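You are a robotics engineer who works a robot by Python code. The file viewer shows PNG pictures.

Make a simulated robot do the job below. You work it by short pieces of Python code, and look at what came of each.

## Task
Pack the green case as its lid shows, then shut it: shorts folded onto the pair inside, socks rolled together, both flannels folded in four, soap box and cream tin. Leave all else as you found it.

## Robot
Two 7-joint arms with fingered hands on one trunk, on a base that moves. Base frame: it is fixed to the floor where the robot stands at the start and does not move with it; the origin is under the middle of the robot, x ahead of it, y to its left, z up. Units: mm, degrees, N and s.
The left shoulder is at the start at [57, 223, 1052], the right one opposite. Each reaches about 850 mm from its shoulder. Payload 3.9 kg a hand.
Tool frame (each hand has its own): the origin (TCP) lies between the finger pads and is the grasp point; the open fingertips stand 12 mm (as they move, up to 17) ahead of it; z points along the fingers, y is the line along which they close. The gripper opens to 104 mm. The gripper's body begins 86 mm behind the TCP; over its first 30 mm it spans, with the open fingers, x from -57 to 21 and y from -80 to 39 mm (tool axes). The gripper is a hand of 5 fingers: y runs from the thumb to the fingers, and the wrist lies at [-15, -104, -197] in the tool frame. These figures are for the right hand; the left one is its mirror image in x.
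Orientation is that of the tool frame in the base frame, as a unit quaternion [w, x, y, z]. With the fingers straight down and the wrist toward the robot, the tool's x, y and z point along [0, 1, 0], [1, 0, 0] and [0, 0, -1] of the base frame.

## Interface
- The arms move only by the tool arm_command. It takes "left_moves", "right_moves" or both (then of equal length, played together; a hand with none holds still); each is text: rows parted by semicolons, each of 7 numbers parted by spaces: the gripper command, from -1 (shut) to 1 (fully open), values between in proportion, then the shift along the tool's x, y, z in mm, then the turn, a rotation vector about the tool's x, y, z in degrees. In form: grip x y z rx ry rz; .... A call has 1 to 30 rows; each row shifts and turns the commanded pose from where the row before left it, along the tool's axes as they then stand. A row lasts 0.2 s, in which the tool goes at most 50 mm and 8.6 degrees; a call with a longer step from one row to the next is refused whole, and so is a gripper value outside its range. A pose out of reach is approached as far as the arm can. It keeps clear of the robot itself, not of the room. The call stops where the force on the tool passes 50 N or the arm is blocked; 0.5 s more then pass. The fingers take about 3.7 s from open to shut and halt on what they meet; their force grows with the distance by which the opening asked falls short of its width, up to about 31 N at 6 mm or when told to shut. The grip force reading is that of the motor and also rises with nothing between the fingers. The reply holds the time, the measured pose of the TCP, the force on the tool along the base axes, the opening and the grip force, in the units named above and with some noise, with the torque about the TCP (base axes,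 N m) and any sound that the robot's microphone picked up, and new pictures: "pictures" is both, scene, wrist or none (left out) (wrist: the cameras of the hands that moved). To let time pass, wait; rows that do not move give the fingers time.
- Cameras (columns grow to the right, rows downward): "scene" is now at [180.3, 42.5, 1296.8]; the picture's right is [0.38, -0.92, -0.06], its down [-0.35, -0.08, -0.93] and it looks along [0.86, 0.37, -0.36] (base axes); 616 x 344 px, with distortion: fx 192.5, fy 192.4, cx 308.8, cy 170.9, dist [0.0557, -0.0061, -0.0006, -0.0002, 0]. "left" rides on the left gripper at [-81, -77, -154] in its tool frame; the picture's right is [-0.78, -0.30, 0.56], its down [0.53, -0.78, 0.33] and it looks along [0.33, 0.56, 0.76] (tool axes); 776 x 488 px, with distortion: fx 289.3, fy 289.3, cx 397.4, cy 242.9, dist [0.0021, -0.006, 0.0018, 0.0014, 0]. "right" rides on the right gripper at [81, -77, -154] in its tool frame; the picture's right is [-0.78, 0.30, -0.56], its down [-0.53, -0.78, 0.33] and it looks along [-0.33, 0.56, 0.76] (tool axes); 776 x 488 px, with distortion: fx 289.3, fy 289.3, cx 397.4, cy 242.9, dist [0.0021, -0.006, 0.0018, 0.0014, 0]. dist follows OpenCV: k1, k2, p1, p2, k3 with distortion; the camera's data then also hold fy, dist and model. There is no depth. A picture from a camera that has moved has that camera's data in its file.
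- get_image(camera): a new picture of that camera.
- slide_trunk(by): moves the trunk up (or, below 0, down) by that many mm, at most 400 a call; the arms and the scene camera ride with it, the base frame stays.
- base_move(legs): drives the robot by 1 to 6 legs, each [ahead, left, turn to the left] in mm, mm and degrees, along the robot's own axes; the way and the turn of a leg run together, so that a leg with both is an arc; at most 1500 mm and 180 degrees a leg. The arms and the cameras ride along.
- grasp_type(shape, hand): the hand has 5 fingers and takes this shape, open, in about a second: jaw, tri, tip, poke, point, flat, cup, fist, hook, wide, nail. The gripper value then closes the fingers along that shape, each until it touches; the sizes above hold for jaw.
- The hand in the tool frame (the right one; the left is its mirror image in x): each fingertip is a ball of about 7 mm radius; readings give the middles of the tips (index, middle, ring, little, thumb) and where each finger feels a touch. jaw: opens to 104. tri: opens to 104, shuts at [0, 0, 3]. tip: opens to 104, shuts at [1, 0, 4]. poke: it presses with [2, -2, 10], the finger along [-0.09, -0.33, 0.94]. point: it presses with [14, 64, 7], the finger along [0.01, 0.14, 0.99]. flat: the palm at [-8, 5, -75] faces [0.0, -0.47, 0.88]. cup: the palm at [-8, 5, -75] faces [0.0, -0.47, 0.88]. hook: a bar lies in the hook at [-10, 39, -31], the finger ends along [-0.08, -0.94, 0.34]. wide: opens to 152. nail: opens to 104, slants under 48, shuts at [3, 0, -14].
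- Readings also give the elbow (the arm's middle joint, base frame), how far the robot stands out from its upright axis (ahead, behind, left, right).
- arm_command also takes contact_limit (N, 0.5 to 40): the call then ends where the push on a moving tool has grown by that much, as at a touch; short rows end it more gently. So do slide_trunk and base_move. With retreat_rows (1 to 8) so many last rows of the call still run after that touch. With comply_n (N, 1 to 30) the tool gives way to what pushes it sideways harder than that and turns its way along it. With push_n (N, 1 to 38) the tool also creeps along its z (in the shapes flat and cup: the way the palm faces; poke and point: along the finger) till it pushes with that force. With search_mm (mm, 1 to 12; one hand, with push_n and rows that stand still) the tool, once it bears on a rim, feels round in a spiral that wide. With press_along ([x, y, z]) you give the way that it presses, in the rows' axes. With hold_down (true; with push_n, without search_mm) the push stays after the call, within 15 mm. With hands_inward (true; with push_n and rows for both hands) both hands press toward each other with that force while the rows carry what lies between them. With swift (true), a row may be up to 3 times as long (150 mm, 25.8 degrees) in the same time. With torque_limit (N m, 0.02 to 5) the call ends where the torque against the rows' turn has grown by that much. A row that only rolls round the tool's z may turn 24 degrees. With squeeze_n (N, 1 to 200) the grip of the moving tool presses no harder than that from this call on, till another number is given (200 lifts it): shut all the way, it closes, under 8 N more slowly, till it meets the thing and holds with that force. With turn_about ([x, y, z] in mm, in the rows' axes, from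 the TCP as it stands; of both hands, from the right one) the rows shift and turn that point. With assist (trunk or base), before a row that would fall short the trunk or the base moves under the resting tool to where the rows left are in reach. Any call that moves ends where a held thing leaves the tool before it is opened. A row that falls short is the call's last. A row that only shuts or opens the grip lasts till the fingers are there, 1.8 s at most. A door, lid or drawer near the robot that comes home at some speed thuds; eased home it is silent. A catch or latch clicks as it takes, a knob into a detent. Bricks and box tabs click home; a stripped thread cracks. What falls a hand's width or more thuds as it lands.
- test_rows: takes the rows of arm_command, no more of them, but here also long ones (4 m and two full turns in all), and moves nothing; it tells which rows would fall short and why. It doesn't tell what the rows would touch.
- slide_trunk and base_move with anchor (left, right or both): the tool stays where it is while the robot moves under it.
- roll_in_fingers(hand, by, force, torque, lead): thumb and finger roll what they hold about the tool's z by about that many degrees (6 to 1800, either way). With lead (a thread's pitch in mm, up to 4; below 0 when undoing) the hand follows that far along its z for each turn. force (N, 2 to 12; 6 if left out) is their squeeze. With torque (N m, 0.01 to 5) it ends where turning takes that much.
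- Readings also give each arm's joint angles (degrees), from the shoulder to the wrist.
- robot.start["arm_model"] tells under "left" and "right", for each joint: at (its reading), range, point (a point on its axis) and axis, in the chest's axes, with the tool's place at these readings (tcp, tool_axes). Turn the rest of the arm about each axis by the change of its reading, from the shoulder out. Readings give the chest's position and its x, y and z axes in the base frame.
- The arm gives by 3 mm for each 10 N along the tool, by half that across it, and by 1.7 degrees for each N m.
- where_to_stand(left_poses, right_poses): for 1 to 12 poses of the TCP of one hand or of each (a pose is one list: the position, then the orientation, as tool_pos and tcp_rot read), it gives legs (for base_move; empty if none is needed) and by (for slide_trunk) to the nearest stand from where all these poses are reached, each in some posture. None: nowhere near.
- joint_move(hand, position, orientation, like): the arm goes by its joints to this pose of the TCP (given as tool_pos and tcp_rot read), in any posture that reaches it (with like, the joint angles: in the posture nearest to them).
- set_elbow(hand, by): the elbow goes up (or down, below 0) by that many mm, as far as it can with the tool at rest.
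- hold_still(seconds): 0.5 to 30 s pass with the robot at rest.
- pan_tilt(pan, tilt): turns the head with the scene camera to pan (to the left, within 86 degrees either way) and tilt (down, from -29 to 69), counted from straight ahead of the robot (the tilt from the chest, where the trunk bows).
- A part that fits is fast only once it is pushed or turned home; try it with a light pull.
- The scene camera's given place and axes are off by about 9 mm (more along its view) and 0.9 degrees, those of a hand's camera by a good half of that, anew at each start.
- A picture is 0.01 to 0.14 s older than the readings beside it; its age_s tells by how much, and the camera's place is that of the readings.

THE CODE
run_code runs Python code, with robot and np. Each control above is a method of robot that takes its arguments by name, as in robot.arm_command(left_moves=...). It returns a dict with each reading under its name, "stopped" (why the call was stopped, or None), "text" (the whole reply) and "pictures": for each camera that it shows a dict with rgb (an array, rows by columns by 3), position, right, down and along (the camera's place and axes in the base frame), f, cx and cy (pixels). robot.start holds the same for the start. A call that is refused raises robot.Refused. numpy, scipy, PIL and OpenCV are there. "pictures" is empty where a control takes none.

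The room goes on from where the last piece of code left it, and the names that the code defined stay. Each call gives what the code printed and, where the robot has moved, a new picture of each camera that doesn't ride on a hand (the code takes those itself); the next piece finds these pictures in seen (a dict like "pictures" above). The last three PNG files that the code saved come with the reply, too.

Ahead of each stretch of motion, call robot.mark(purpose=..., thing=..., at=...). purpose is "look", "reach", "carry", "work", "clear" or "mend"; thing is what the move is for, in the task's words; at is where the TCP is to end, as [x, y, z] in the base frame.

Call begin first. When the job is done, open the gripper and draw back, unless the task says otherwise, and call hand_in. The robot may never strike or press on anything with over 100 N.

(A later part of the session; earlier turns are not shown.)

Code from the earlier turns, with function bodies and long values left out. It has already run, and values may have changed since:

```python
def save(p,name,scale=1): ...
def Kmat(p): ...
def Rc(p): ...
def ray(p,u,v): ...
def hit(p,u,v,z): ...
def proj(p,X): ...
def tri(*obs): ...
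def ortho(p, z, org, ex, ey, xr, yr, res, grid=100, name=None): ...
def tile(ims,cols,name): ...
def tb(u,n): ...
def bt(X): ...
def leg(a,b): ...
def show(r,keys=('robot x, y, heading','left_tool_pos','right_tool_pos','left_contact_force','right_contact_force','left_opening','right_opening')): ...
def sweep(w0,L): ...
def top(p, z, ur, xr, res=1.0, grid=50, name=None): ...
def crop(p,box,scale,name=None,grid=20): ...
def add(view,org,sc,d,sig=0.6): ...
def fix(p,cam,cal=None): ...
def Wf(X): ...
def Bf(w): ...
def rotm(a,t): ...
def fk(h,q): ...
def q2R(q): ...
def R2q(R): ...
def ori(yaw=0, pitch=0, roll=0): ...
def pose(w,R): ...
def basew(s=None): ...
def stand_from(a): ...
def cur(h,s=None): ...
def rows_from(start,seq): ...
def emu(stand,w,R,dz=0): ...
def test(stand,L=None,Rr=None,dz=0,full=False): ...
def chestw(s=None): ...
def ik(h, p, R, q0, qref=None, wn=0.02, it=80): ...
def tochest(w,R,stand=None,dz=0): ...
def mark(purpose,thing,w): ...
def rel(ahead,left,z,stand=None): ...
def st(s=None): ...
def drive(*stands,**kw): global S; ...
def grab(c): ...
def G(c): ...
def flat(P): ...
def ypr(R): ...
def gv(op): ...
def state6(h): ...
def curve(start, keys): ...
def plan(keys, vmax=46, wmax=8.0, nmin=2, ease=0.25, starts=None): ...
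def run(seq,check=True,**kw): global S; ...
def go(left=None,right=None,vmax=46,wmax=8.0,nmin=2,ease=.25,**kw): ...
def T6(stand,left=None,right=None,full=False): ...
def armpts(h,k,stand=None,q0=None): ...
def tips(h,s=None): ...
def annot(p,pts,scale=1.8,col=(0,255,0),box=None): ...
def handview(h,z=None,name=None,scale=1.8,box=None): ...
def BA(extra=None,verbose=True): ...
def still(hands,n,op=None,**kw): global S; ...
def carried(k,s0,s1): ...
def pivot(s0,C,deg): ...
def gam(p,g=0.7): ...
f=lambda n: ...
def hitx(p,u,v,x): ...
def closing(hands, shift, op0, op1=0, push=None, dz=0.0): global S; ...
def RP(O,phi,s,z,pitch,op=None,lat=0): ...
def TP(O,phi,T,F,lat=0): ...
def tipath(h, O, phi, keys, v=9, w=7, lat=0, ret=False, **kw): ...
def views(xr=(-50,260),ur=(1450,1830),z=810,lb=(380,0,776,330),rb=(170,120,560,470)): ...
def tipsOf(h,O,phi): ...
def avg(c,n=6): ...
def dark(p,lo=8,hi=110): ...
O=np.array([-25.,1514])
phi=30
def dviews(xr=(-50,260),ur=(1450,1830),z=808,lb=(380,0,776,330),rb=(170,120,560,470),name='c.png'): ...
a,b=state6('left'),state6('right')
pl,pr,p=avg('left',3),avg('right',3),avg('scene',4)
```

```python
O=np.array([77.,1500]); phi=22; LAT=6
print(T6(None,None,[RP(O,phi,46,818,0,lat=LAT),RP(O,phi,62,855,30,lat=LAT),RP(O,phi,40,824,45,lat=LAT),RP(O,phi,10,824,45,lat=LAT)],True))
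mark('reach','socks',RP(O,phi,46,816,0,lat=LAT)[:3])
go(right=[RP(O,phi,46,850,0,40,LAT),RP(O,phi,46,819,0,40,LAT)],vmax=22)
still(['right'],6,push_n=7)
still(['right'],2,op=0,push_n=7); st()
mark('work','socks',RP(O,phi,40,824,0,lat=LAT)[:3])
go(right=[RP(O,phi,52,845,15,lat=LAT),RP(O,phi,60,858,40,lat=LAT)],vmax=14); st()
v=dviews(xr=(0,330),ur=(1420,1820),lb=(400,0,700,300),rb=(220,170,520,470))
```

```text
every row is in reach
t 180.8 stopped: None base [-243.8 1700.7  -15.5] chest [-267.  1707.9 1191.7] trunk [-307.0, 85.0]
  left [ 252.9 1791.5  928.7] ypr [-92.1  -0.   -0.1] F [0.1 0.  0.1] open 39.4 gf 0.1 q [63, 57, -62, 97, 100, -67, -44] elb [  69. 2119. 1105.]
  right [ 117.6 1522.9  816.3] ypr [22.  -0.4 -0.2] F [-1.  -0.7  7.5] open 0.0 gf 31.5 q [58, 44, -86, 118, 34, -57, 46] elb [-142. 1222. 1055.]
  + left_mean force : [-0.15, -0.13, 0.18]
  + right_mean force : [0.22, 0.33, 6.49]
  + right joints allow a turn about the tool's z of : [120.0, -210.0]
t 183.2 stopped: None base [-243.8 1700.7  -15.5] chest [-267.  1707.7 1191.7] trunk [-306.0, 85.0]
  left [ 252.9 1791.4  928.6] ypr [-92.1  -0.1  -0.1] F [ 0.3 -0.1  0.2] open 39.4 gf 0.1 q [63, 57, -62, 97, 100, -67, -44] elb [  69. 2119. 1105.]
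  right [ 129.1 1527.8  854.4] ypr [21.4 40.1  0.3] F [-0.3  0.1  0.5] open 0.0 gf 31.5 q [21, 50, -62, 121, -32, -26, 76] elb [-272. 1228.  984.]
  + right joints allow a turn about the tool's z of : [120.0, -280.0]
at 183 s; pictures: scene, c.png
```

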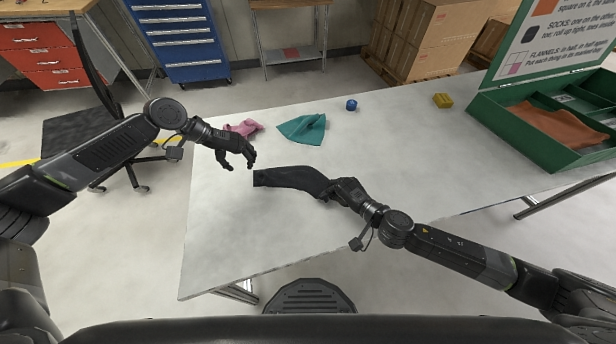

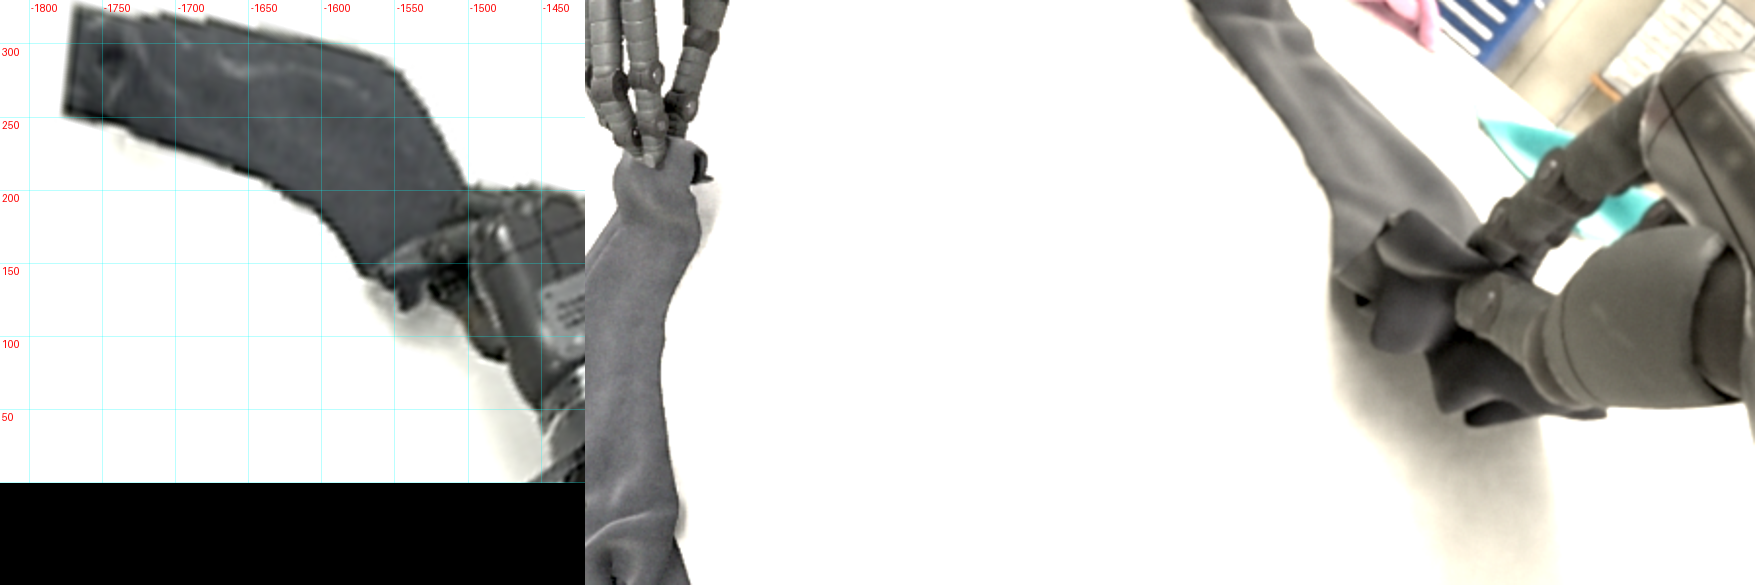

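```python
go(right=[RP(O,phi,52,836,45,lat=LAT),RP(O,phi,30,826,45,lat=LAT),RP(O,phi,15,821,45,lat=LAT)],vmax=10); st()
pr0=avg('right',3)
k0=tipsOf('right',O,phi); print(np.round(k0,1)); Ts,Tz,Fs,Fz=k0
tipath('right',O,phi,[k0,(Ts-1,Tz,Fs+10,Fz+14),(Ts-28,Tz+1,Fs-10,Fz+24),(Ts-25,Tz+30,Fs+6,Fz+42),(Ts-5,Tz+52,Fs+35,Fz+46)],v=12,lat=LAT); st()
pl,pr,p=avg('left',3),avg('right',3),avg('scene',4)
tile([crop(dark(pr0),(220,170,520,470),1.5,grid=0),crop(dark(pr),(220,170,520,470),1.5,grid=0),crop(dark(pl),(370,40,520,190),3,grid=0),top(dark(pr),808,(1440,1665),(50,275),0.5,25)],4,'c.png')
```

```text
t 185.4 stopped: None base [-243.8 1700.7  -15.5] chest [-267.4 1707.8 1191.7] trunk [-306.0, 85.0]
  left [ 252.5 1791.5  928.8] ypr [-92.1  -0.1   0. ] F [ 0.1 -0.3  0.2] open 39.4 gf 0.1 q [63, 57, -62, 97, 100, -67, -44] elb [  69. 2119. 1105.]
  right [  88.8 1511.2  821.4] ypr [22.5 44.9 -0.5] F [-0.   0.1  1.5] open 0.0 gf 31.2 q [-7, 44, -37, 118, -60, -8, 88] elb [-365. 1277.  947.]
  + right joints allow a turn about the tool's z of : [100.0, -270.0]
[10.1 11.7 22.4 22. ]
t 188.6 stopped: None base [-243.8 1700.7  -15.5] chest [-266.2 1707.7 1192.4] trunk [-306.0, 85.0]
  left [ 253.6 1791.3  928.2] ypr [-92.1  -0.1  -0.1] F [-0.2 -0.2 -0.4] open 39.4 gf 0.1 q [63, 57, -62, 97, 100, -67, -44] elb [  69. 2119. 1106.]
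  right [ 104.2 1516.9  869. ] ypr [22.1  4.7  0.2] F [ 0.  -0.6  0.8] open 35.9 gf 0.1 q [58, 50, -81, 127, 34, -58, 47] elb [-167. 1203. 1069.]
  + right joints allow a turn about the tool's z of : [110.0, -220.0]
at 189 s; pictures: scene, c.png
```

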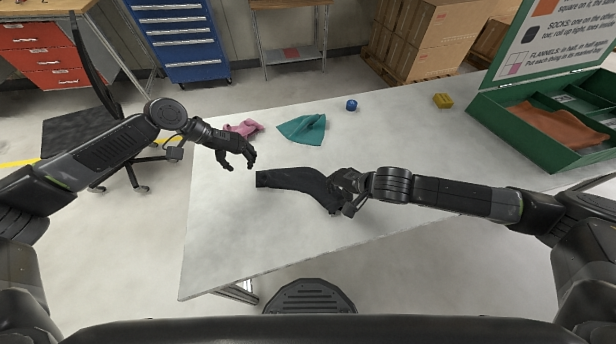

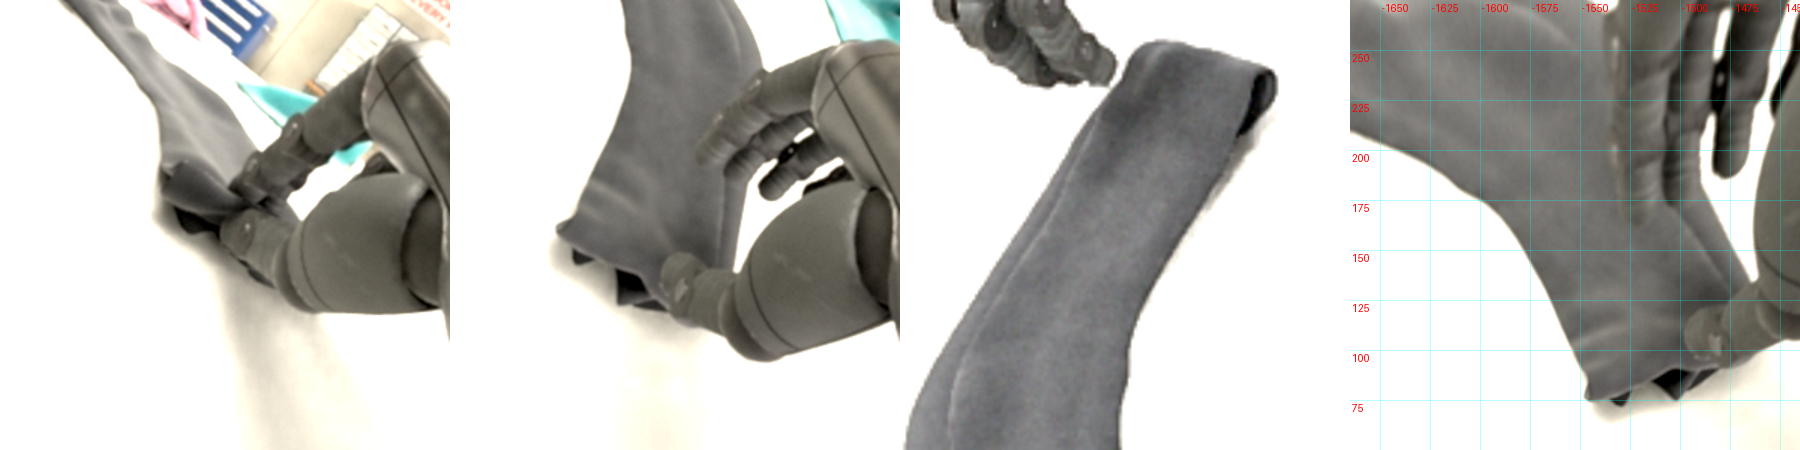

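```python
def LP(O,phi,s,z,pitch,op=None,lat=0):
    k=RP(O,phi,s,z,pitch,op,lat); k[3]=phi-180; return k
for O_,ph in (([88,1508],22),([130,1480],45),([150,1450],70),([170,1450],90)):
    print(ph,T6(None,[[230,1650,930,-120,0,0],LP(O_,ph,30,870,20),LP(O_,ph,30,822,25),LP(O_,ph,30,850,-20),LP(O_,ph,10,840,-70),LP(O_,ph,-25,840,-70)],[[60,1300,950,20,0,0]]*6,True))
tile([crop(dark(pl),(430,40,520,110),9,grid=10),crop(dark(pr),(250,290,400,400),5.7,grid=10)],2,'c.png')
```

```text
22 left hand would fall short: row 6 (row 6: the arm would meet the robot's body; short by 6.0 mm and 0.0 degrees; no clear posture reaches the last pose from here; it does with the base 0.0 mm ahead and -100.0 to the left; it does w
45 left hand would fall short: row 5, 6 (row 5: the arm would meet the robot's body; short by 5.0 mm and 11.0 degrees; no clear posture reaches the last pose from here; it does with the base -71.0 mm ahead and -71.0 to the left and t
70 left hand would fall short: row 5, 6 (row 5: joint 2 at its end (1 is at the shoulder); short by 13.0 mm and 26.0 degrees; no clear posture reaches the last pose from here; it does with the base 0.0 mm ahead and -100.0 to the left
90 left hand would fall short: row 5, 6 (row 5: joint 2 at its end (1 is at the shoulder); short by 13.0 mm and 29.0 degrees; no clear posture reaches the last pose from here; it does with the base 0.0 mm ahead and -200.0 to the left
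at 189 s; pictures: scene, c.png
```

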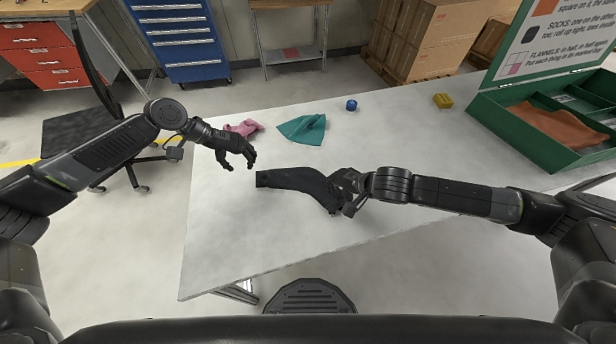

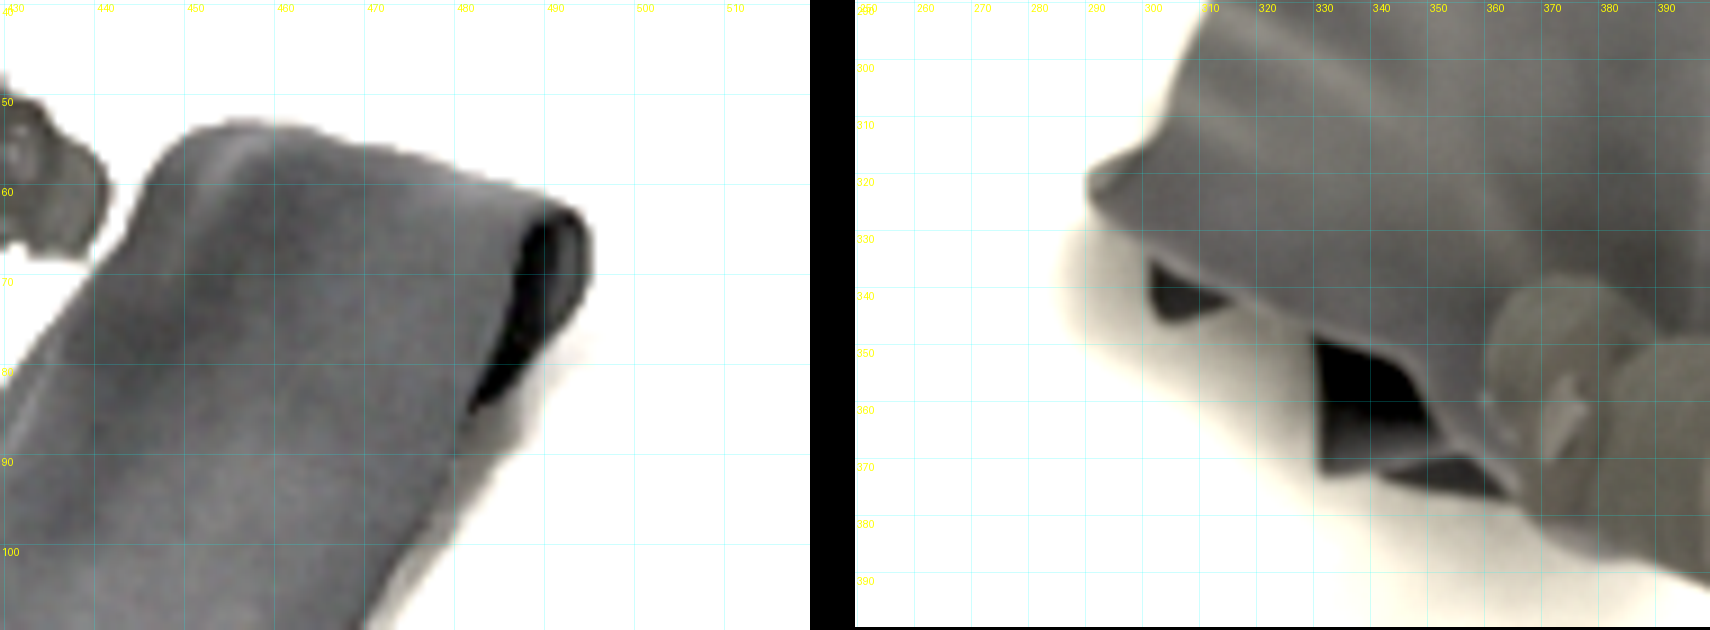

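```python
X,e=tri((pl,492,62.5),(pr,290.5,321)); print(Wf(X),e)
O=np.array([98.,1511]); phi=28; LAT=6
mark('reach','socks',RP(O,phi,48,816,0,lat=LAT)[:3])
go(right=[RP(O,phi,48,850,0,36,LAT),RP(O,phi,50,819,0,36,LAT)],vmax=22)
still(['right'],6,push_n=7)
still(['right'],2,op=0,push_n=7); st()
mark('work','socks',RP(O,phi,30,822,0,lat=LAT)[:3])
go(right=[RP(O,phi,70,865,5,lat=LAT),RP(O,phi,112,915,20,lat=LAT)],left=[[240,1830,935,-92,0,0],[220,1860,940,-95,0,0]],vmax=18); st()
pl,pr,p=avg('left',3),avg('right',3),avg('scene',4)
tile([crop(dark(pr),(200,150,540,488),1.7,grid=0),crop(dark(pl),(330,40,560,270),2.5,grid=0),top(dark(p),808,(1420,1800),(20,400),0.66,50)],3,'c.png')
```

```text
[  72.6 1547.4  821.9] [1.7 1.7]
t 194.3 stopped: None base [-243.8 1700.7  -15.5] chest [-266.6 1707.6 1191.2] trunk [-306.0, 85.0]
  left [ 253.1 1791.4  928.5] ypr [-92.1  -0.1  -0.1] F [-0.  -0.1  0. ] open 39.4 gf 0.0 q [63, 57, -62, 98, 100, -68, -44] elb [  69. 2119. 1105.]
  right [ 139.8 1539.4  816.7] ypr [27.9  0.2 -0.3] F [-0.  -1.1  6.8] open 0.0 gf 31.4 q [60, 40, -85, 112, 39, -53, 38] elb [-124. 1234. 1052.]
  + left_mean force : [0.06, 0.06, 0.09]
  + right_mean force : [-0.02, 0.85, 6.27]
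  + right joints allow a turn about the tool's z of : [80.0, -200.0]
t 196.6 stopped: None base [-243.8 1700.7  -15.5] chest [-266.  1708.2 1191.1] trunk [-306.0, 85.0]
  left [ 220.7 1860.6  939.6] ypr [-95.1   0.2  -0. ] F [0. 0. 0.] open 39.4 gf 0.1 q [58, 69, -58, 104, 108, -69, -53] elb [  23. 2170. 1126.]
  right [ 193.9 1569.5  912. ] ypr [27.9 20.   0.4] F [-0.6 -0.8  0.2] open 0.0 gf 30.8 q [58, 40, -76, 117, 30, -46, 43] elb [-126. 1233. 1051.]
  + left joints allow a turn about the tool's z of : [140.0, -190.0]
  + right joints allow a turn about the tool's z of : [80.0, -30.0]
at 198 s; pictures: scene, c.png
```

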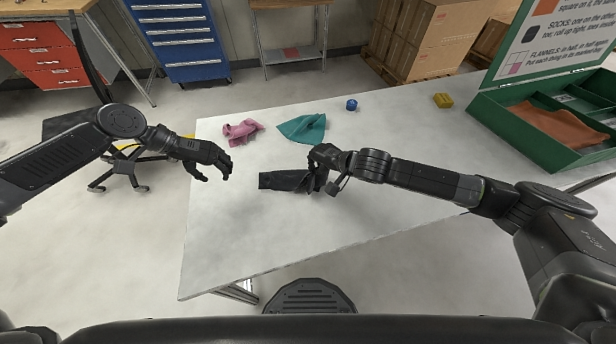

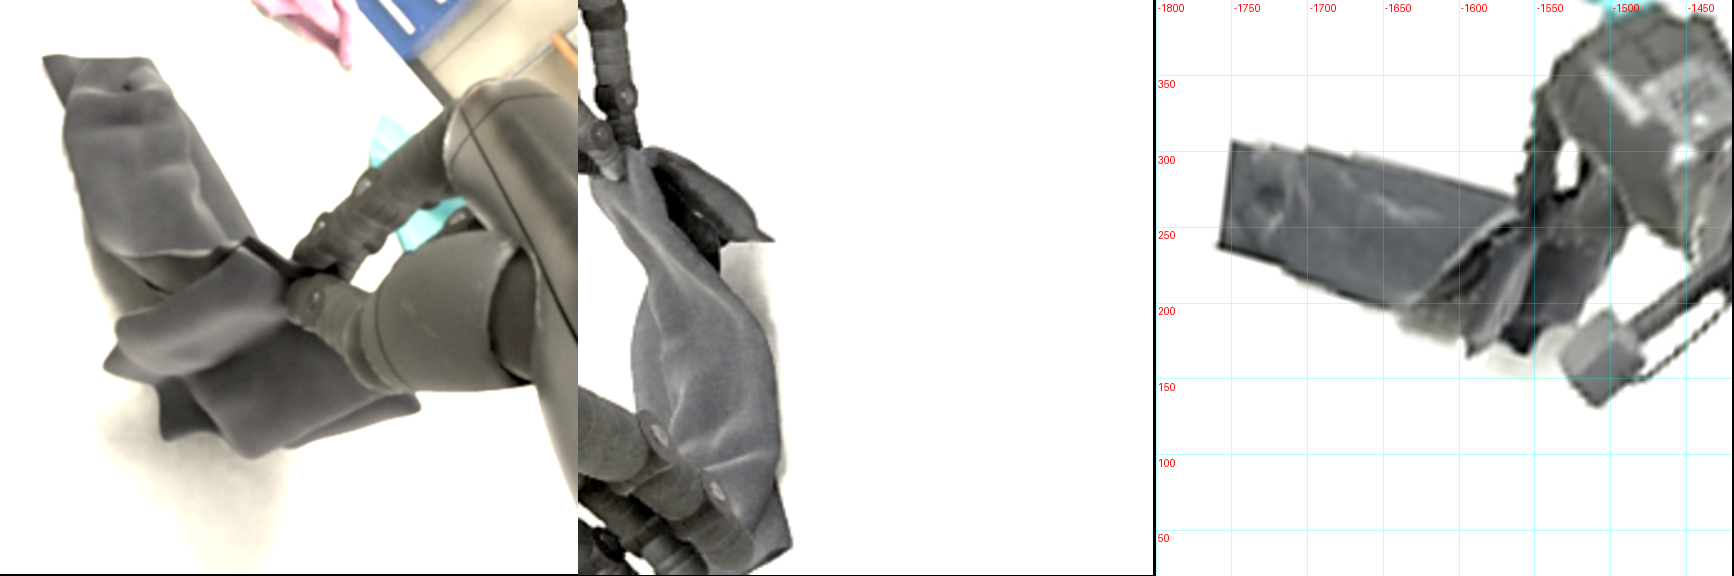

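```python
mark('work','socks',RP(O,phi,30,822,0,lat=LAT)[:3])
go(right=[RP(O,phi,112,905,44,lat=LAT),RP(O,phi,85,868,46,lat=LAT),RP(O,phi,50,836,46,lat=LAT),RP(O,phi,28,822,45,lat=LAT)],vmax=14); st()
pr0,pl0=avg('right',3),avg('left',3)
tile([crop(dark(pr0),(200,150,540,488),1.7,grid=0),crop(dark(pl0),(330,40,560,270),2.5,grid=0),top(dark(avg('scene',3)),808,(1420,1800),(20,400),0.66,50)],3,'c.png')
```

```text
t 201.4 stopped: None base [-243.8 1700.7  -15.5] chest [-267.3 1708.2 1191.1] trunk [-306.0, 85.0]
  left [ 219.7 1860.6  940. ] ypr [-94.9   0.2  -0. ] F [0.  0.  0.2] open 39.4 gf 0.0 q [58, 69, -58, 104, 108, -69, -53] elb [  23. 2170. 1126.]
  right [ 118.5 1528.9  822.3] ypr [28.  44.9 -0.3] F [-0.  -0.1  1.2] open 0.0 gf 30.8 q [2, 42, -41, 113, -20, -3, 52] elb [-327. 1275.  939.]
  + right joints allow a turn about the tool's z of : [70.0, -260.0]
at 203 s; pictures: scene, c.png
```

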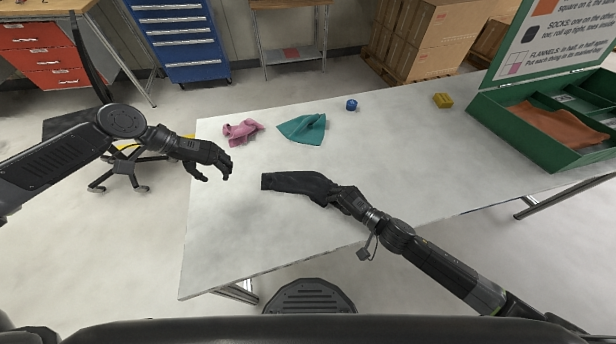

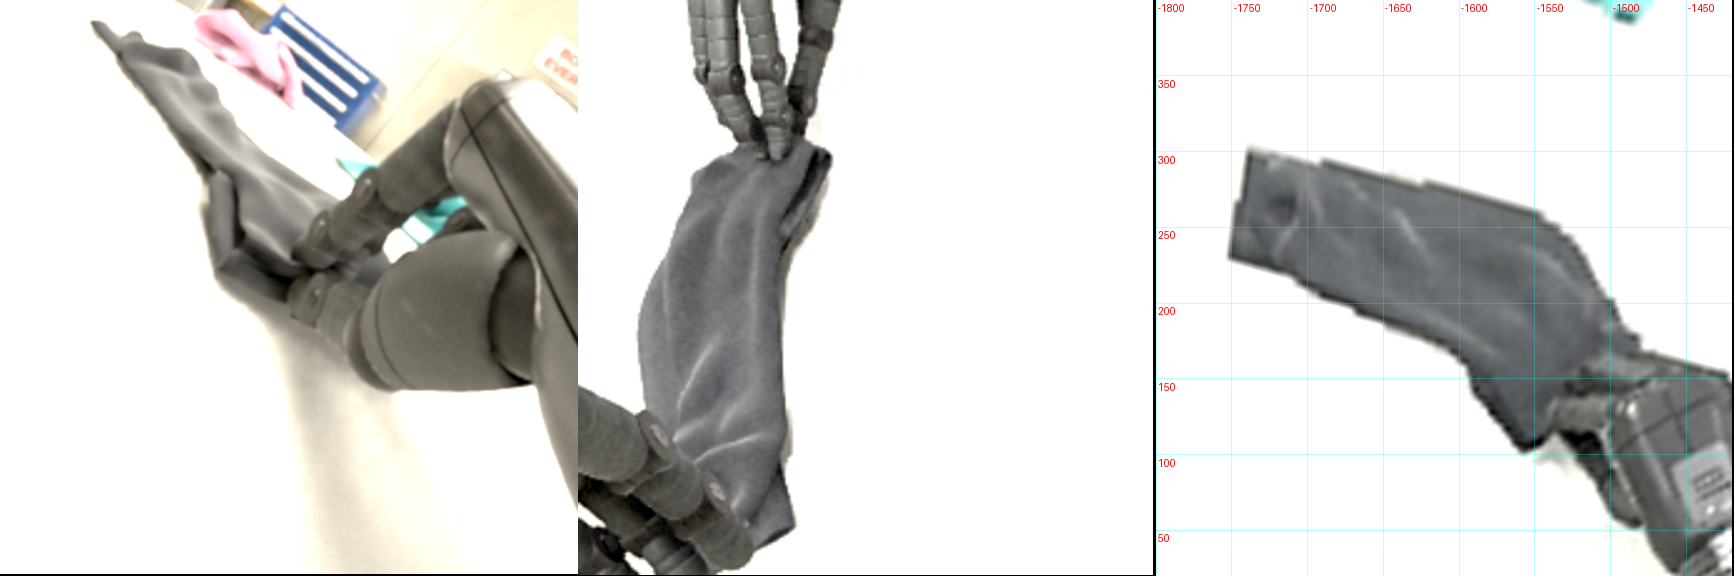

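```python
def slipout(O,phi,lat,ahead=45,zend=55,op=36):
    k0=tipsOf('right',O,phi); Ts,Tz,Fs,Fz=k0
    return tipath('right',O,phi,[k0,(Ts-1,Tz,Fs+8,Fz+12),(Ts-30,Tz+1,Fs-12,Fz+22),(Ts-28,Tz+32,Fs+4,Fz+42),(Ts+ahead-op/2-7.5,Tz+zend,Ts+ahead+op/2+7.5,Tz+zend)],v=13,lat=lat)
slipout(O,phi,LAT,ahead=30); st()
pl,pr,p=avg('left',3),avg('right',3),avg('scene',4)
tile([top(dark(pr),810,(1440,1780),(50,330),0.55,25),crop(dark(pl),(360,60,520,220),3.3,grid=10),top(dark(pl),810,(1440,1780),(50,330),0.55,25)],3,'c.png')
```

```text
t 210.0 stopped: None base [-243.8 1700.7  -15.5] chest [-266.  1708.2 1191.3] trunk [-306.0, 85.0]
  left [ 220.8 1860.5  939.5] ypr [-94.9   0.2  -0. ] F [ 0.  -0.1  0.3] open 39.4 gf 0.0 q [58, 69, -58, 104, 108, -69, -53] elb [  22. 2169. 1127.]
  right [ 142.  1540.4  872.1] ypr [28.1 -0.2  0.3] F [0.2 0.1 0.2] open 35.4 gf 0.2 q [65, 41, -82, 117, 47, -59, 36] elb [-116. 1228. 1075.]
  + right joints allow a turn about the tool's z of : [130.0, -200.0]
at 210 s; pictures: scene, c.png
```

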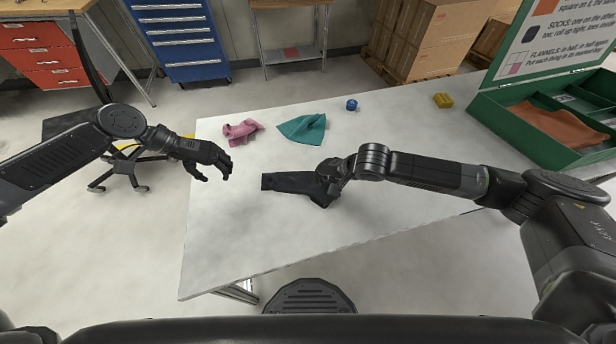

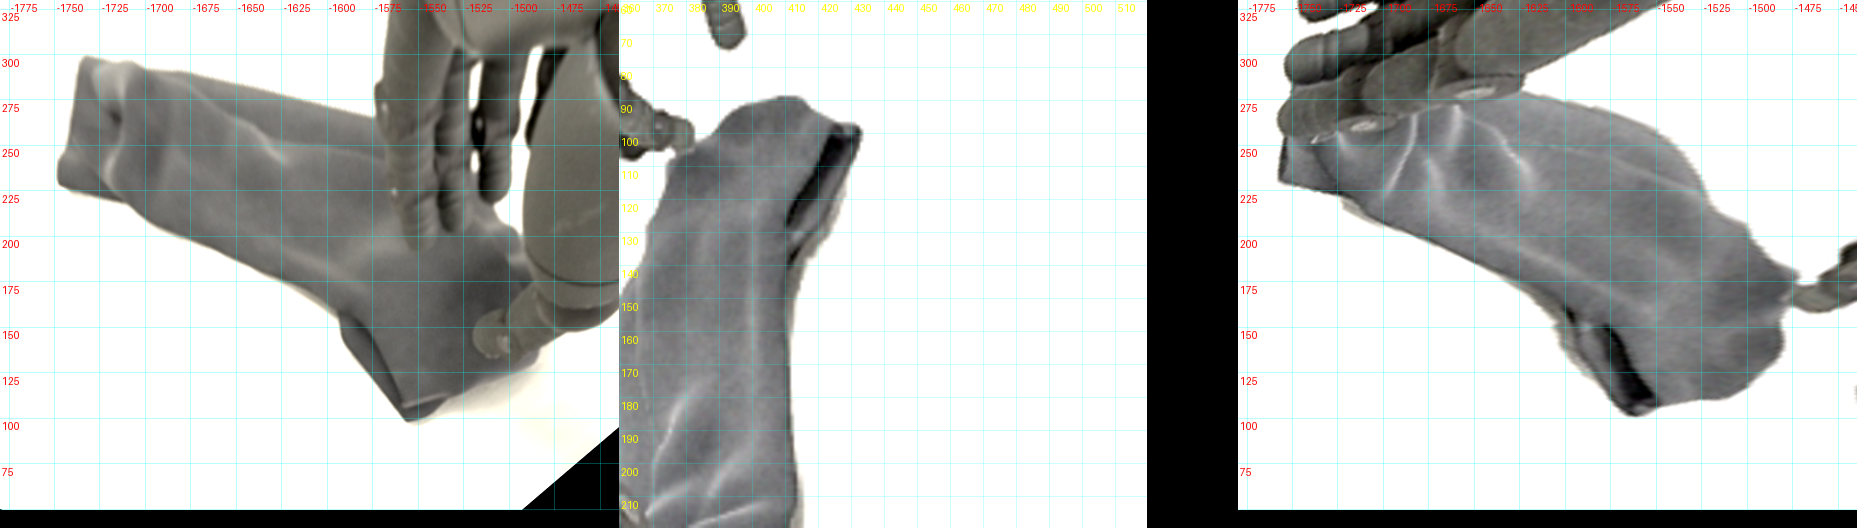

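```python
O=np.array([117.,1520]); phi=29; LAT=7
mark('reach','socks',RP(O,phi,53,818,0,lat=LAT)[:3])
go(right=[RP(O,phi,52,850,0,32,LAT),RP(O,phi,53,822,0,32,LAT)],vmax=22)
still(['right'],6,push_n=7); st()
still(['right'],3,op=0,push_n=7,squeeze_n=8); st()
mark('work','socks',RP(O,phi,30,826,0,lat=LAT)[:3])
go(right=[RP(O,phi,64,850,12,lat=LAT),RP(O,phi,85,880,44,lat=LAT)],vmax=16); st()
def sv(lb=(340,50,540,250),rb=(200,150,540,488),xr=(40,380),ur=(1440,1780),z=812):
    pl,pr,p=avg('left',3),avg('right',3),avg('scene',3)
    tile([crop(dark(pr),rb,520/(rb[2]-rb[0]),grid=0),crop(dark(pl),lb,520/(lb[2]-lb[0]),grid=0),top(dark(p),z,ur,xr,(ur[1]-ur[0])/520,50)],3,'c.png'); return p,pl,pr
v=sv()
```

```text
t 212.7 stopped: None base [-243.8 1700.7  -15.5] chest [-267.  1708.5 1192.2] trunk [-306.0, 85.0]
  left [ 220.1 1860.7  939.7] ypr [-94.9   0.2  -0. ] F [ 0.1 -0.2  0.6] open 39.4 gf 0.1 q [58, 69, -58, 104, 108, -69, -53] elb [  22. 2169. 1127.]
  right [ 160.1 1552.7  820.6] ypr [29.1  0.4 -0.2] F [-0.4 -0.3  7.8] open 30.0 gf 0.1 q [60, 36, -84, 108, 42, -53, 35] elb [-107. 1247. 1051.]
  + left_mean force : [-0.11, 0.17, 0.46]
  + right_mean force : [-0.13, 0.09, 4.88]
  + right joints allow a turn about the tool's z of : [140.0, -190.0]
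t 215.5 stopped: None base [-243.9 1700.6  -15.5] chest [-266.9 1708.5 1192.1] trunk [-306.0, 85.0]
  left [ 220.2 1860.6  939.7] ypr [-94.9   0.2  -0. ] F [ 0.2 -0.2  0.3] open 39.4 gf 0.2 q [58, 69, -58, 104, 108, -69, -53] elb [  22. 2169. 1127.]
  right [ 160.1 1552.1  821.2] ypr [29.1  0.2 -0.2] F [0.6 0.3 6.7] open 0.0 gf 7.6 q [61, 36, -84, 108, 42, -53, 35] elb [-107. 1247. 1052.]
  + left_mean force : [-0.09, 0.18, 0.45]
  + right_mean force : [0.0, -0.04, 7.52]
  + right joints allow a turn about the tool's z of : [140.0, -190.0]
t 217.7 stopped: None base [-243.8 1700.7  -15.5] chest [-266.9 1708.2 1192.1] trunk [-307.0, 85.0]
  left [ 220.1 1860.6  939.8] ypr [-94.9   0.2  -0. ] F [0.  0.  0.4] open 39.4 gf 0.1 q [58, 69, -58, 104, 108, -69, -53] elb [  22. 2169. 1127.]
  right [ 187.4 1567.1  877. ] ypr [29.  44.2  0.1] F [-0.2 -0.2  0.9] open 0.0 gf 7.9 q [25, 40, -56, 112, -9, -15, 51] elb [-229. 1261.  956.]
  + right joints allow a turn about the tool's z of : [80.0, -280.0]
at 218 s; pictures: scene, c.png
```

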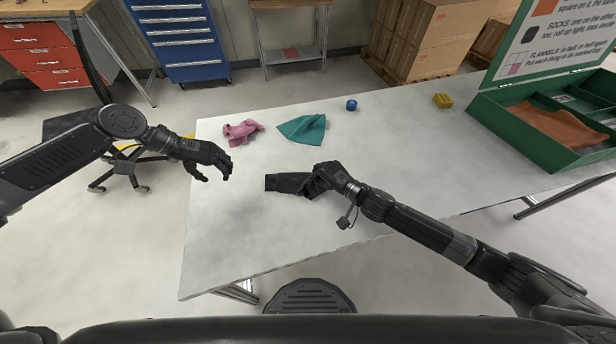

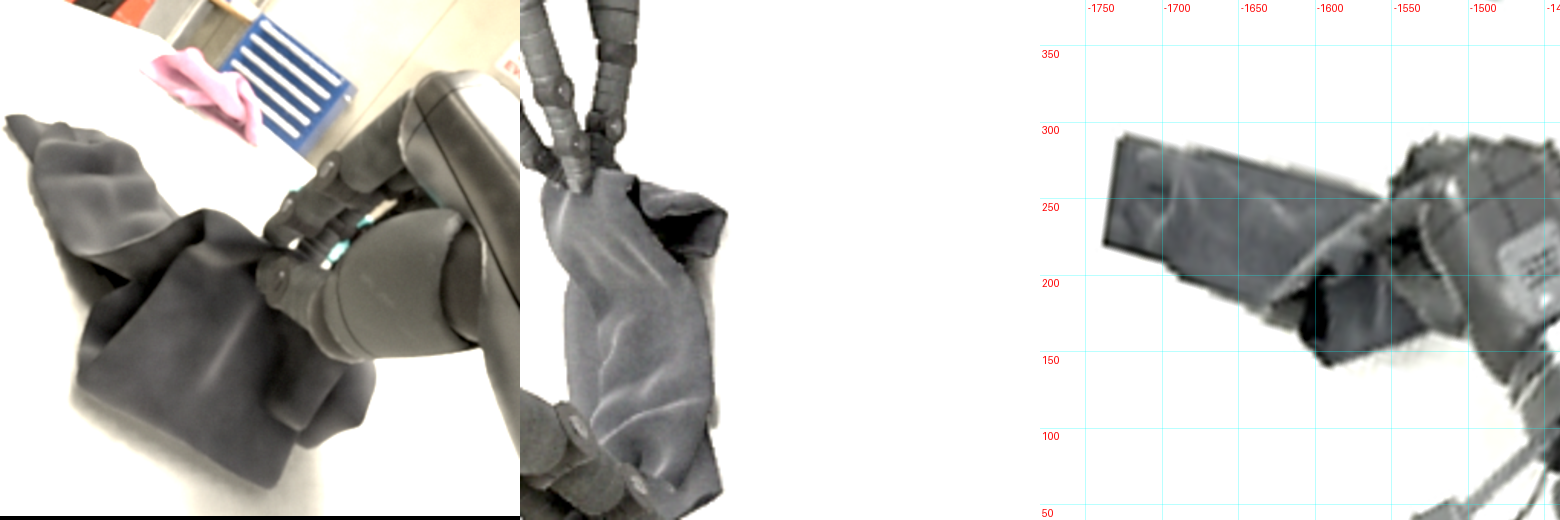

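```python
p,pl,pr=v
tile([crop(dark(pr,5,80),(200,220,480,488),3,grid=20),crop(dark(pl,5,90),(340,90,440,190),8,grid=10)],2,'c.png')
```

```text
at 218 s; pictures: c.png
```

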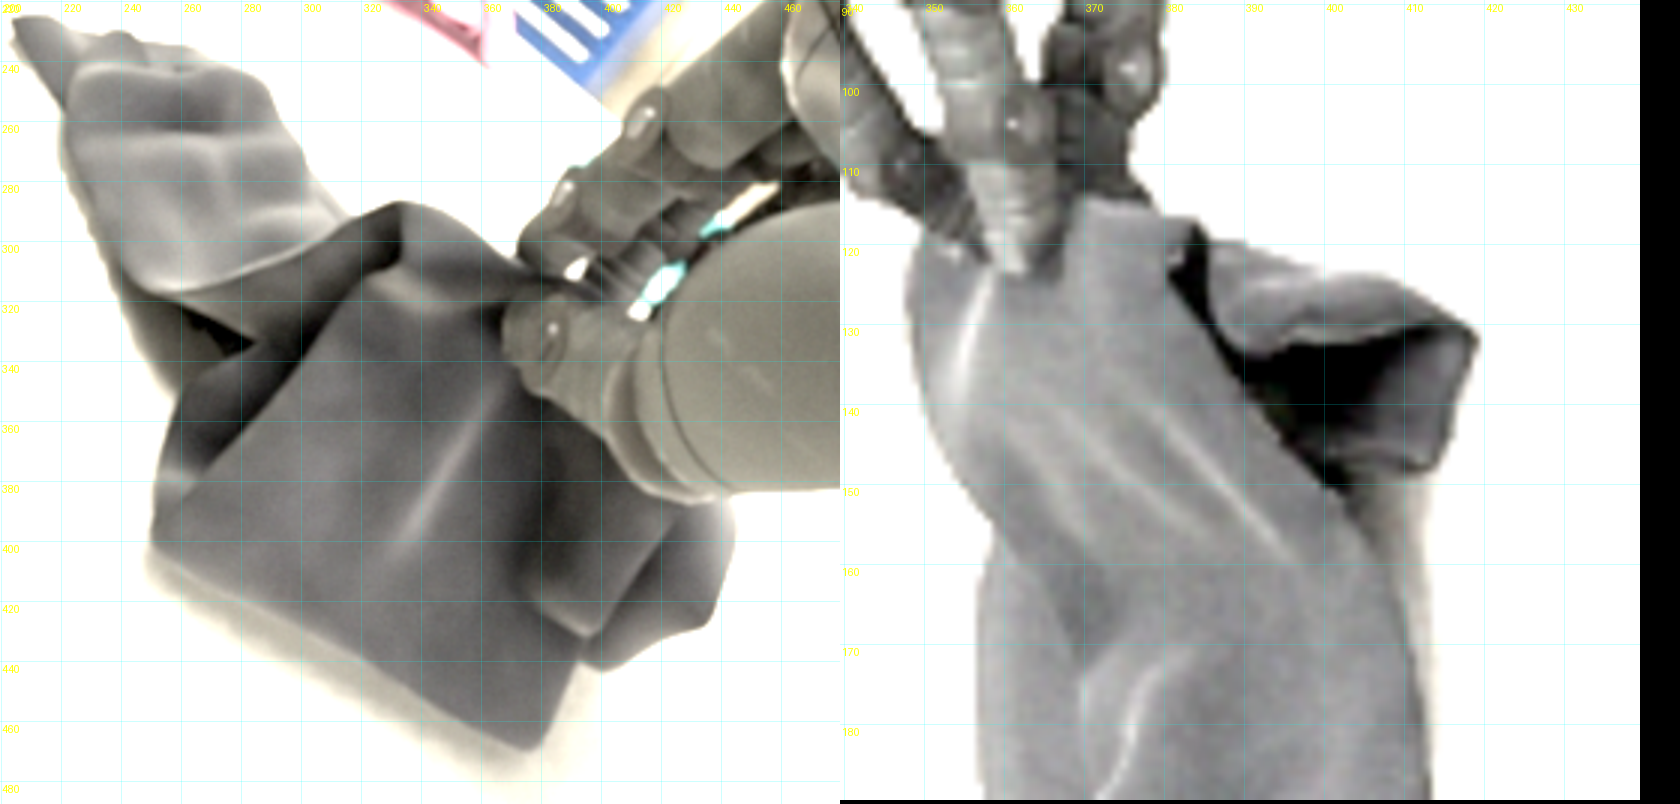

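```python
mark('mend','socks',RP(O,phi,44,820,0,lat=LAT)[:3])
go(right=[RP(O,phi,62,848,12,lat=LAT),RP(O,phi,48,828,0,lat=LAT)],vmax=16,squeeze_n=200)
still(['right'],1,op=40)
go(right=[RP(O,phi,40,868,0,62,lat=LAT)],vmax=14); st()
pl,pr,p=avg('left',3),avg('right',3),avg('scene',4)
tile([top(dark(pr),812,(1440,1780),(50,330),0.55,25),crop(dark(pl),(360,60,520,220),3.3,grid=10),top(dark(pl),812,(1440,1780),(50,330),0.55,25)],3,'c.png')
```

```text
t 223.0 stopped: None base [-243.8 1700.7  -15.5] chest [-266.2 1708.2 1192.2] trunk [-307.0, 85.0]
  left [ 220.6 1860.5  939.5] ypr [-94.9   0.2  -0. ] F [ 0.  -0.4  0.2] open 39.4 gf 0.0 q [58, 69, -58, 104, 108, -69, -53] elb [  22. 2169. 1127.]
  right [ 148.5 1545.8  868.3] ypr [28.9 -0.1  0.2] F [0.1 0.  0.2] open 62.4 gf 0.1 q [66, 40, -84, 115, 47, -57, 37] elb [-108. 1231. 1080.]
  + right joints allow a turn about the tool's z of : [130.0, -200.0]
at 223 s; pictures: scene, c.png
```

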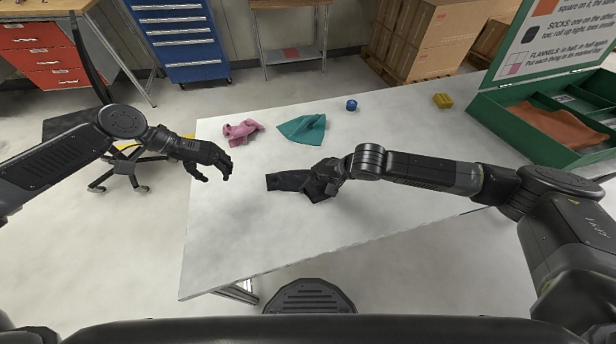

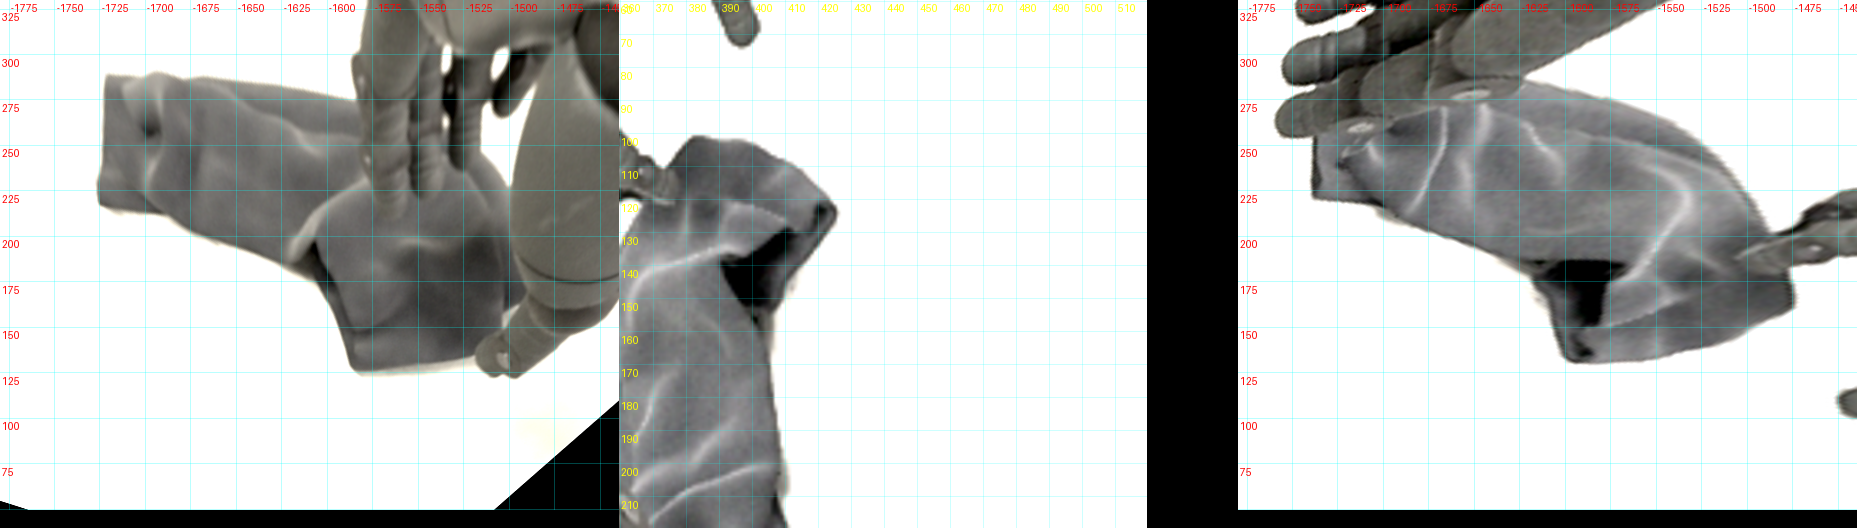

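```python
O=np.array([141.,1535]); phi=22; LAT=8
mark('reach','socks',RP(O,phi,45,820,0,lat=LAT)[:3])
go(right=[RP(O,phi,45,858,0,62,LAT),RP(O,phi,45,824,0,62,LAT)],vmax=18)
still(['right'],7,push_n=10); st()
still(['right'],2,op=0,push_n=10); st()
pr0=avg('right',3)
mark('work','socks',RP(O,phi,30,826,0,lat=LAT)[:3])
go(right=[RP(O,phi,50,845,12,lat=LAT),RP(O,phi,58,858,44,lat=LAT)],vmax=16); st()
pl,pr=avg('left',3),avg('right',3)
tile([crop(dark(pr0,5,90),(220,200,480,460),2.2,grid=0),crop(dark(pr,5,90),(220,200,480,460),2.2,grid=0),crop(dark(pl,5,100),(330,70,460,200),4.4,grid=0)],3,'c.png')
```

```text
t 226.4 stopped: None base [-243.8 1700.7  -15.5] chest [-267.4 1708.8 1191.5] trunk [-307.0, 85.0]
  left [ 219.7 1861.   939.8] ypr [-94.9   0.2  -0. ] F [-0.  -0.2  0.1] open 39.4 gf 0.1 q [58, 69, -58, 104, 108, -69, -53] elb [  22. 2169. 1127.]
  right [ 180.9 1560.4  816.2] ypr [22.1  0.9 -0.3] F [-1.   0.5  9.8] open 61.8 gf 0.1 q [61, 32, -85, 105, 36, -56, 44] elb [ -92. 1262. 1047.]
  + left_mean force : [-0.11, 0.24, 0.01]
  + right_mean force : [0.34, 0.35, 5.79]
  + right joints allow a turn about the tool's z of : [140.0, -190.0]
t 230.2 stopped: None base [-243.8 1700.7  -15.5] chest [-267.2 1708.6 1191.5] trunk [-307.0, 85.0]
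  left [ 219.8 1860.7  940. ] ypr [-94.9   0.2  -0. ] F [ 0.  -0.4 -0.1] open 39.4 gf 0.2 q [58, 69, -58, 104, 108, -69, -53] elb [  22. 2169. 1127.]
  right [ 181.3 1560.1  815.6] ypr [22.1  0.6 -0.4] F [ 0.4 -1.4  9.7] open 7.8 gf 30.9 q [61, 32, -85, 105, 37, -56, 44] elb [ -90. 1263. 1047.]
  + left_mean force : [-0.14, 0.25, -0.02]
  + right_mean force : [-0.49, -0.33, 9.02]
  + right joints allow a turn about the tool's z of : [140.0, -190.0]
t 232.6 stopped: None base [-243.8 1700.7  -15.5] chest [-266.8 1708.3 1191.6] trunk [-306.0, 85.0]
  left [ 220.2 1860.6  939.8] ypr [-94.9   0.2  -0. ] F [ 0.2 -0.1  0. ] open 39.4 gf 0.1 q [58, 69, -58, 104, 108, -69, -53] elb [  22. 2169. 1127.]
  right [ 190.3 1563.5  852.7] ypr [22.3 43.6 -0.1] F [-0.2  0.   0.7] open 3.8 gf 31.2 q [24, 38, -59, 110, -29, -22, 69] elb [-230. 1272.  945.]
  + right joints allow a turn about the tool's z of : [90.0, -290.0]
at 233 s; pictures: scene, c.png
```

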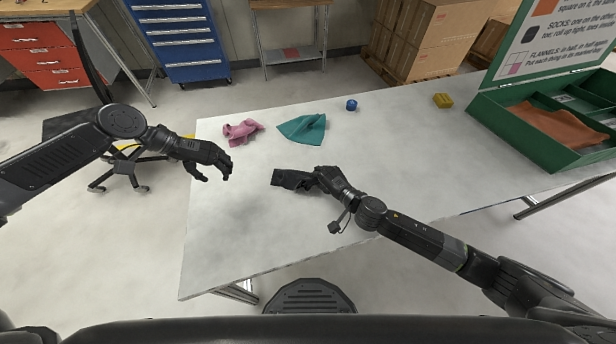

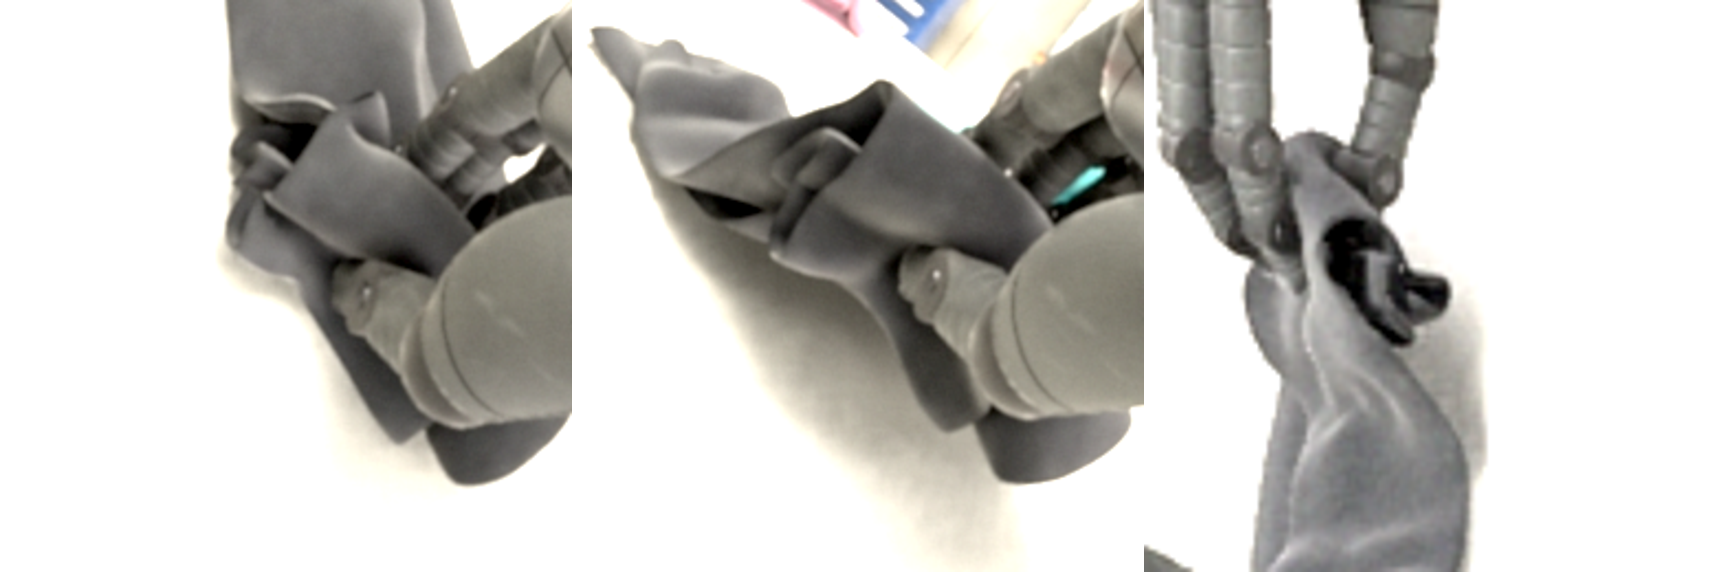

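```python
O=state6('right')[:2].copy(); phi=42
mark('work','socks',RP(O,phi,-35,826,0)[:3])
go(right=[RP(O,34,-12,840,47),RP(O,phi,-35,824,47)],vmax=10); st()
k0=tipsOf('right',O,phi); print(np.round(k0,1)); Ts,Tz,Fs,Fz=k0
tipath('right',O,phi,[k0,(Ts-8,Tz-1,Fs+1,Fz+5),(Ts-34,Tz-1,Fs-8,Fz+9),(Ts-55,Tz+2,Fs-20,Fz+4)],v=8); st()
pl0,pr0=avg('left',3),avg('right',3)
k1=tipsOf('right',O,phi); Ts1,Tz1,Fs1,Fz1=k1
tipath('right',O,phi,[k1,(Ts1,Tz1+25,Fs1+8,Fz1+25),(Ts1+22,62,Fs1+42,62)],v=12); st()
pl,pr=avg('left',3),avg('right',3)
tile([crop(dark(pr0,5,90),(220,170,500,450),1.6,grid=0),crop(dark(pl0,5,100),(340,70,470,200),3.45,grid=0),crop(dark(pl,5,100),(340,70,470,200),3.45,grid=0),top(dark(pr,5,90),815,(1450,1720),(80,350),0.6,25)],4,'c.png')
```

```text
t 234.3 stopped: None base [-243.8 1700.7  -15.5] chest [-266.9 1708.1 1191.6] trunk [-306.0, 85.0]
  left [ 220.1 1860.6  939.8] ypr [-94.9   0.2  -0. ] F [ 0.2 -0.1  0. ] open 39.4 gf 0.0 q [58, 69, -58, 104, 108, -69, -53] elb [  22. 2169. 1127.]
  right [ 163.9 1540.   824.3] ypr [41.7 47.1  0.2] F [-0.4 -0.3  1.8] open 3.5 gf 31.1 q [20, 42, -51, 98, -32, 15, 71] elb [-254. 1259.  953.]
  + right joints allow a turn about the tool's z of : [150.0, -240.0]
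[-39.9  16.4 -23.9  29.1]
Traceback (most recent call last):
  File "code66", line 6, in <module>
    tipath('right',O,phi,[k0,(Ts-8,Tz-1,Fs+1,Fz+5),(Ts-34,Tz-1,Fs-8,Fz+9),(Ts-55,Tz+2,Fs-20,Fz+4)],v=8); st()
    ~~~~~~^^^^^^^^^^^^^^^^^^^^^^^^^^^^^^^^^^^^^^^^^^^^^^^^^^^^^^^^^^^^^^^^^^^^^^^^^^^^^^^^^^^^^^^^^^^^^
  File "code50", line 16, in tipath
    return seq if ret else run(seq,**kw)
                           ~~~^^^^^^^^^^
  File "code20", line 44, in run
    S=robot.arm_command(**mv,**kw)
Refused: row 1 steps farther than a row can; nothing moved
at 234 s; pictures: scene
```

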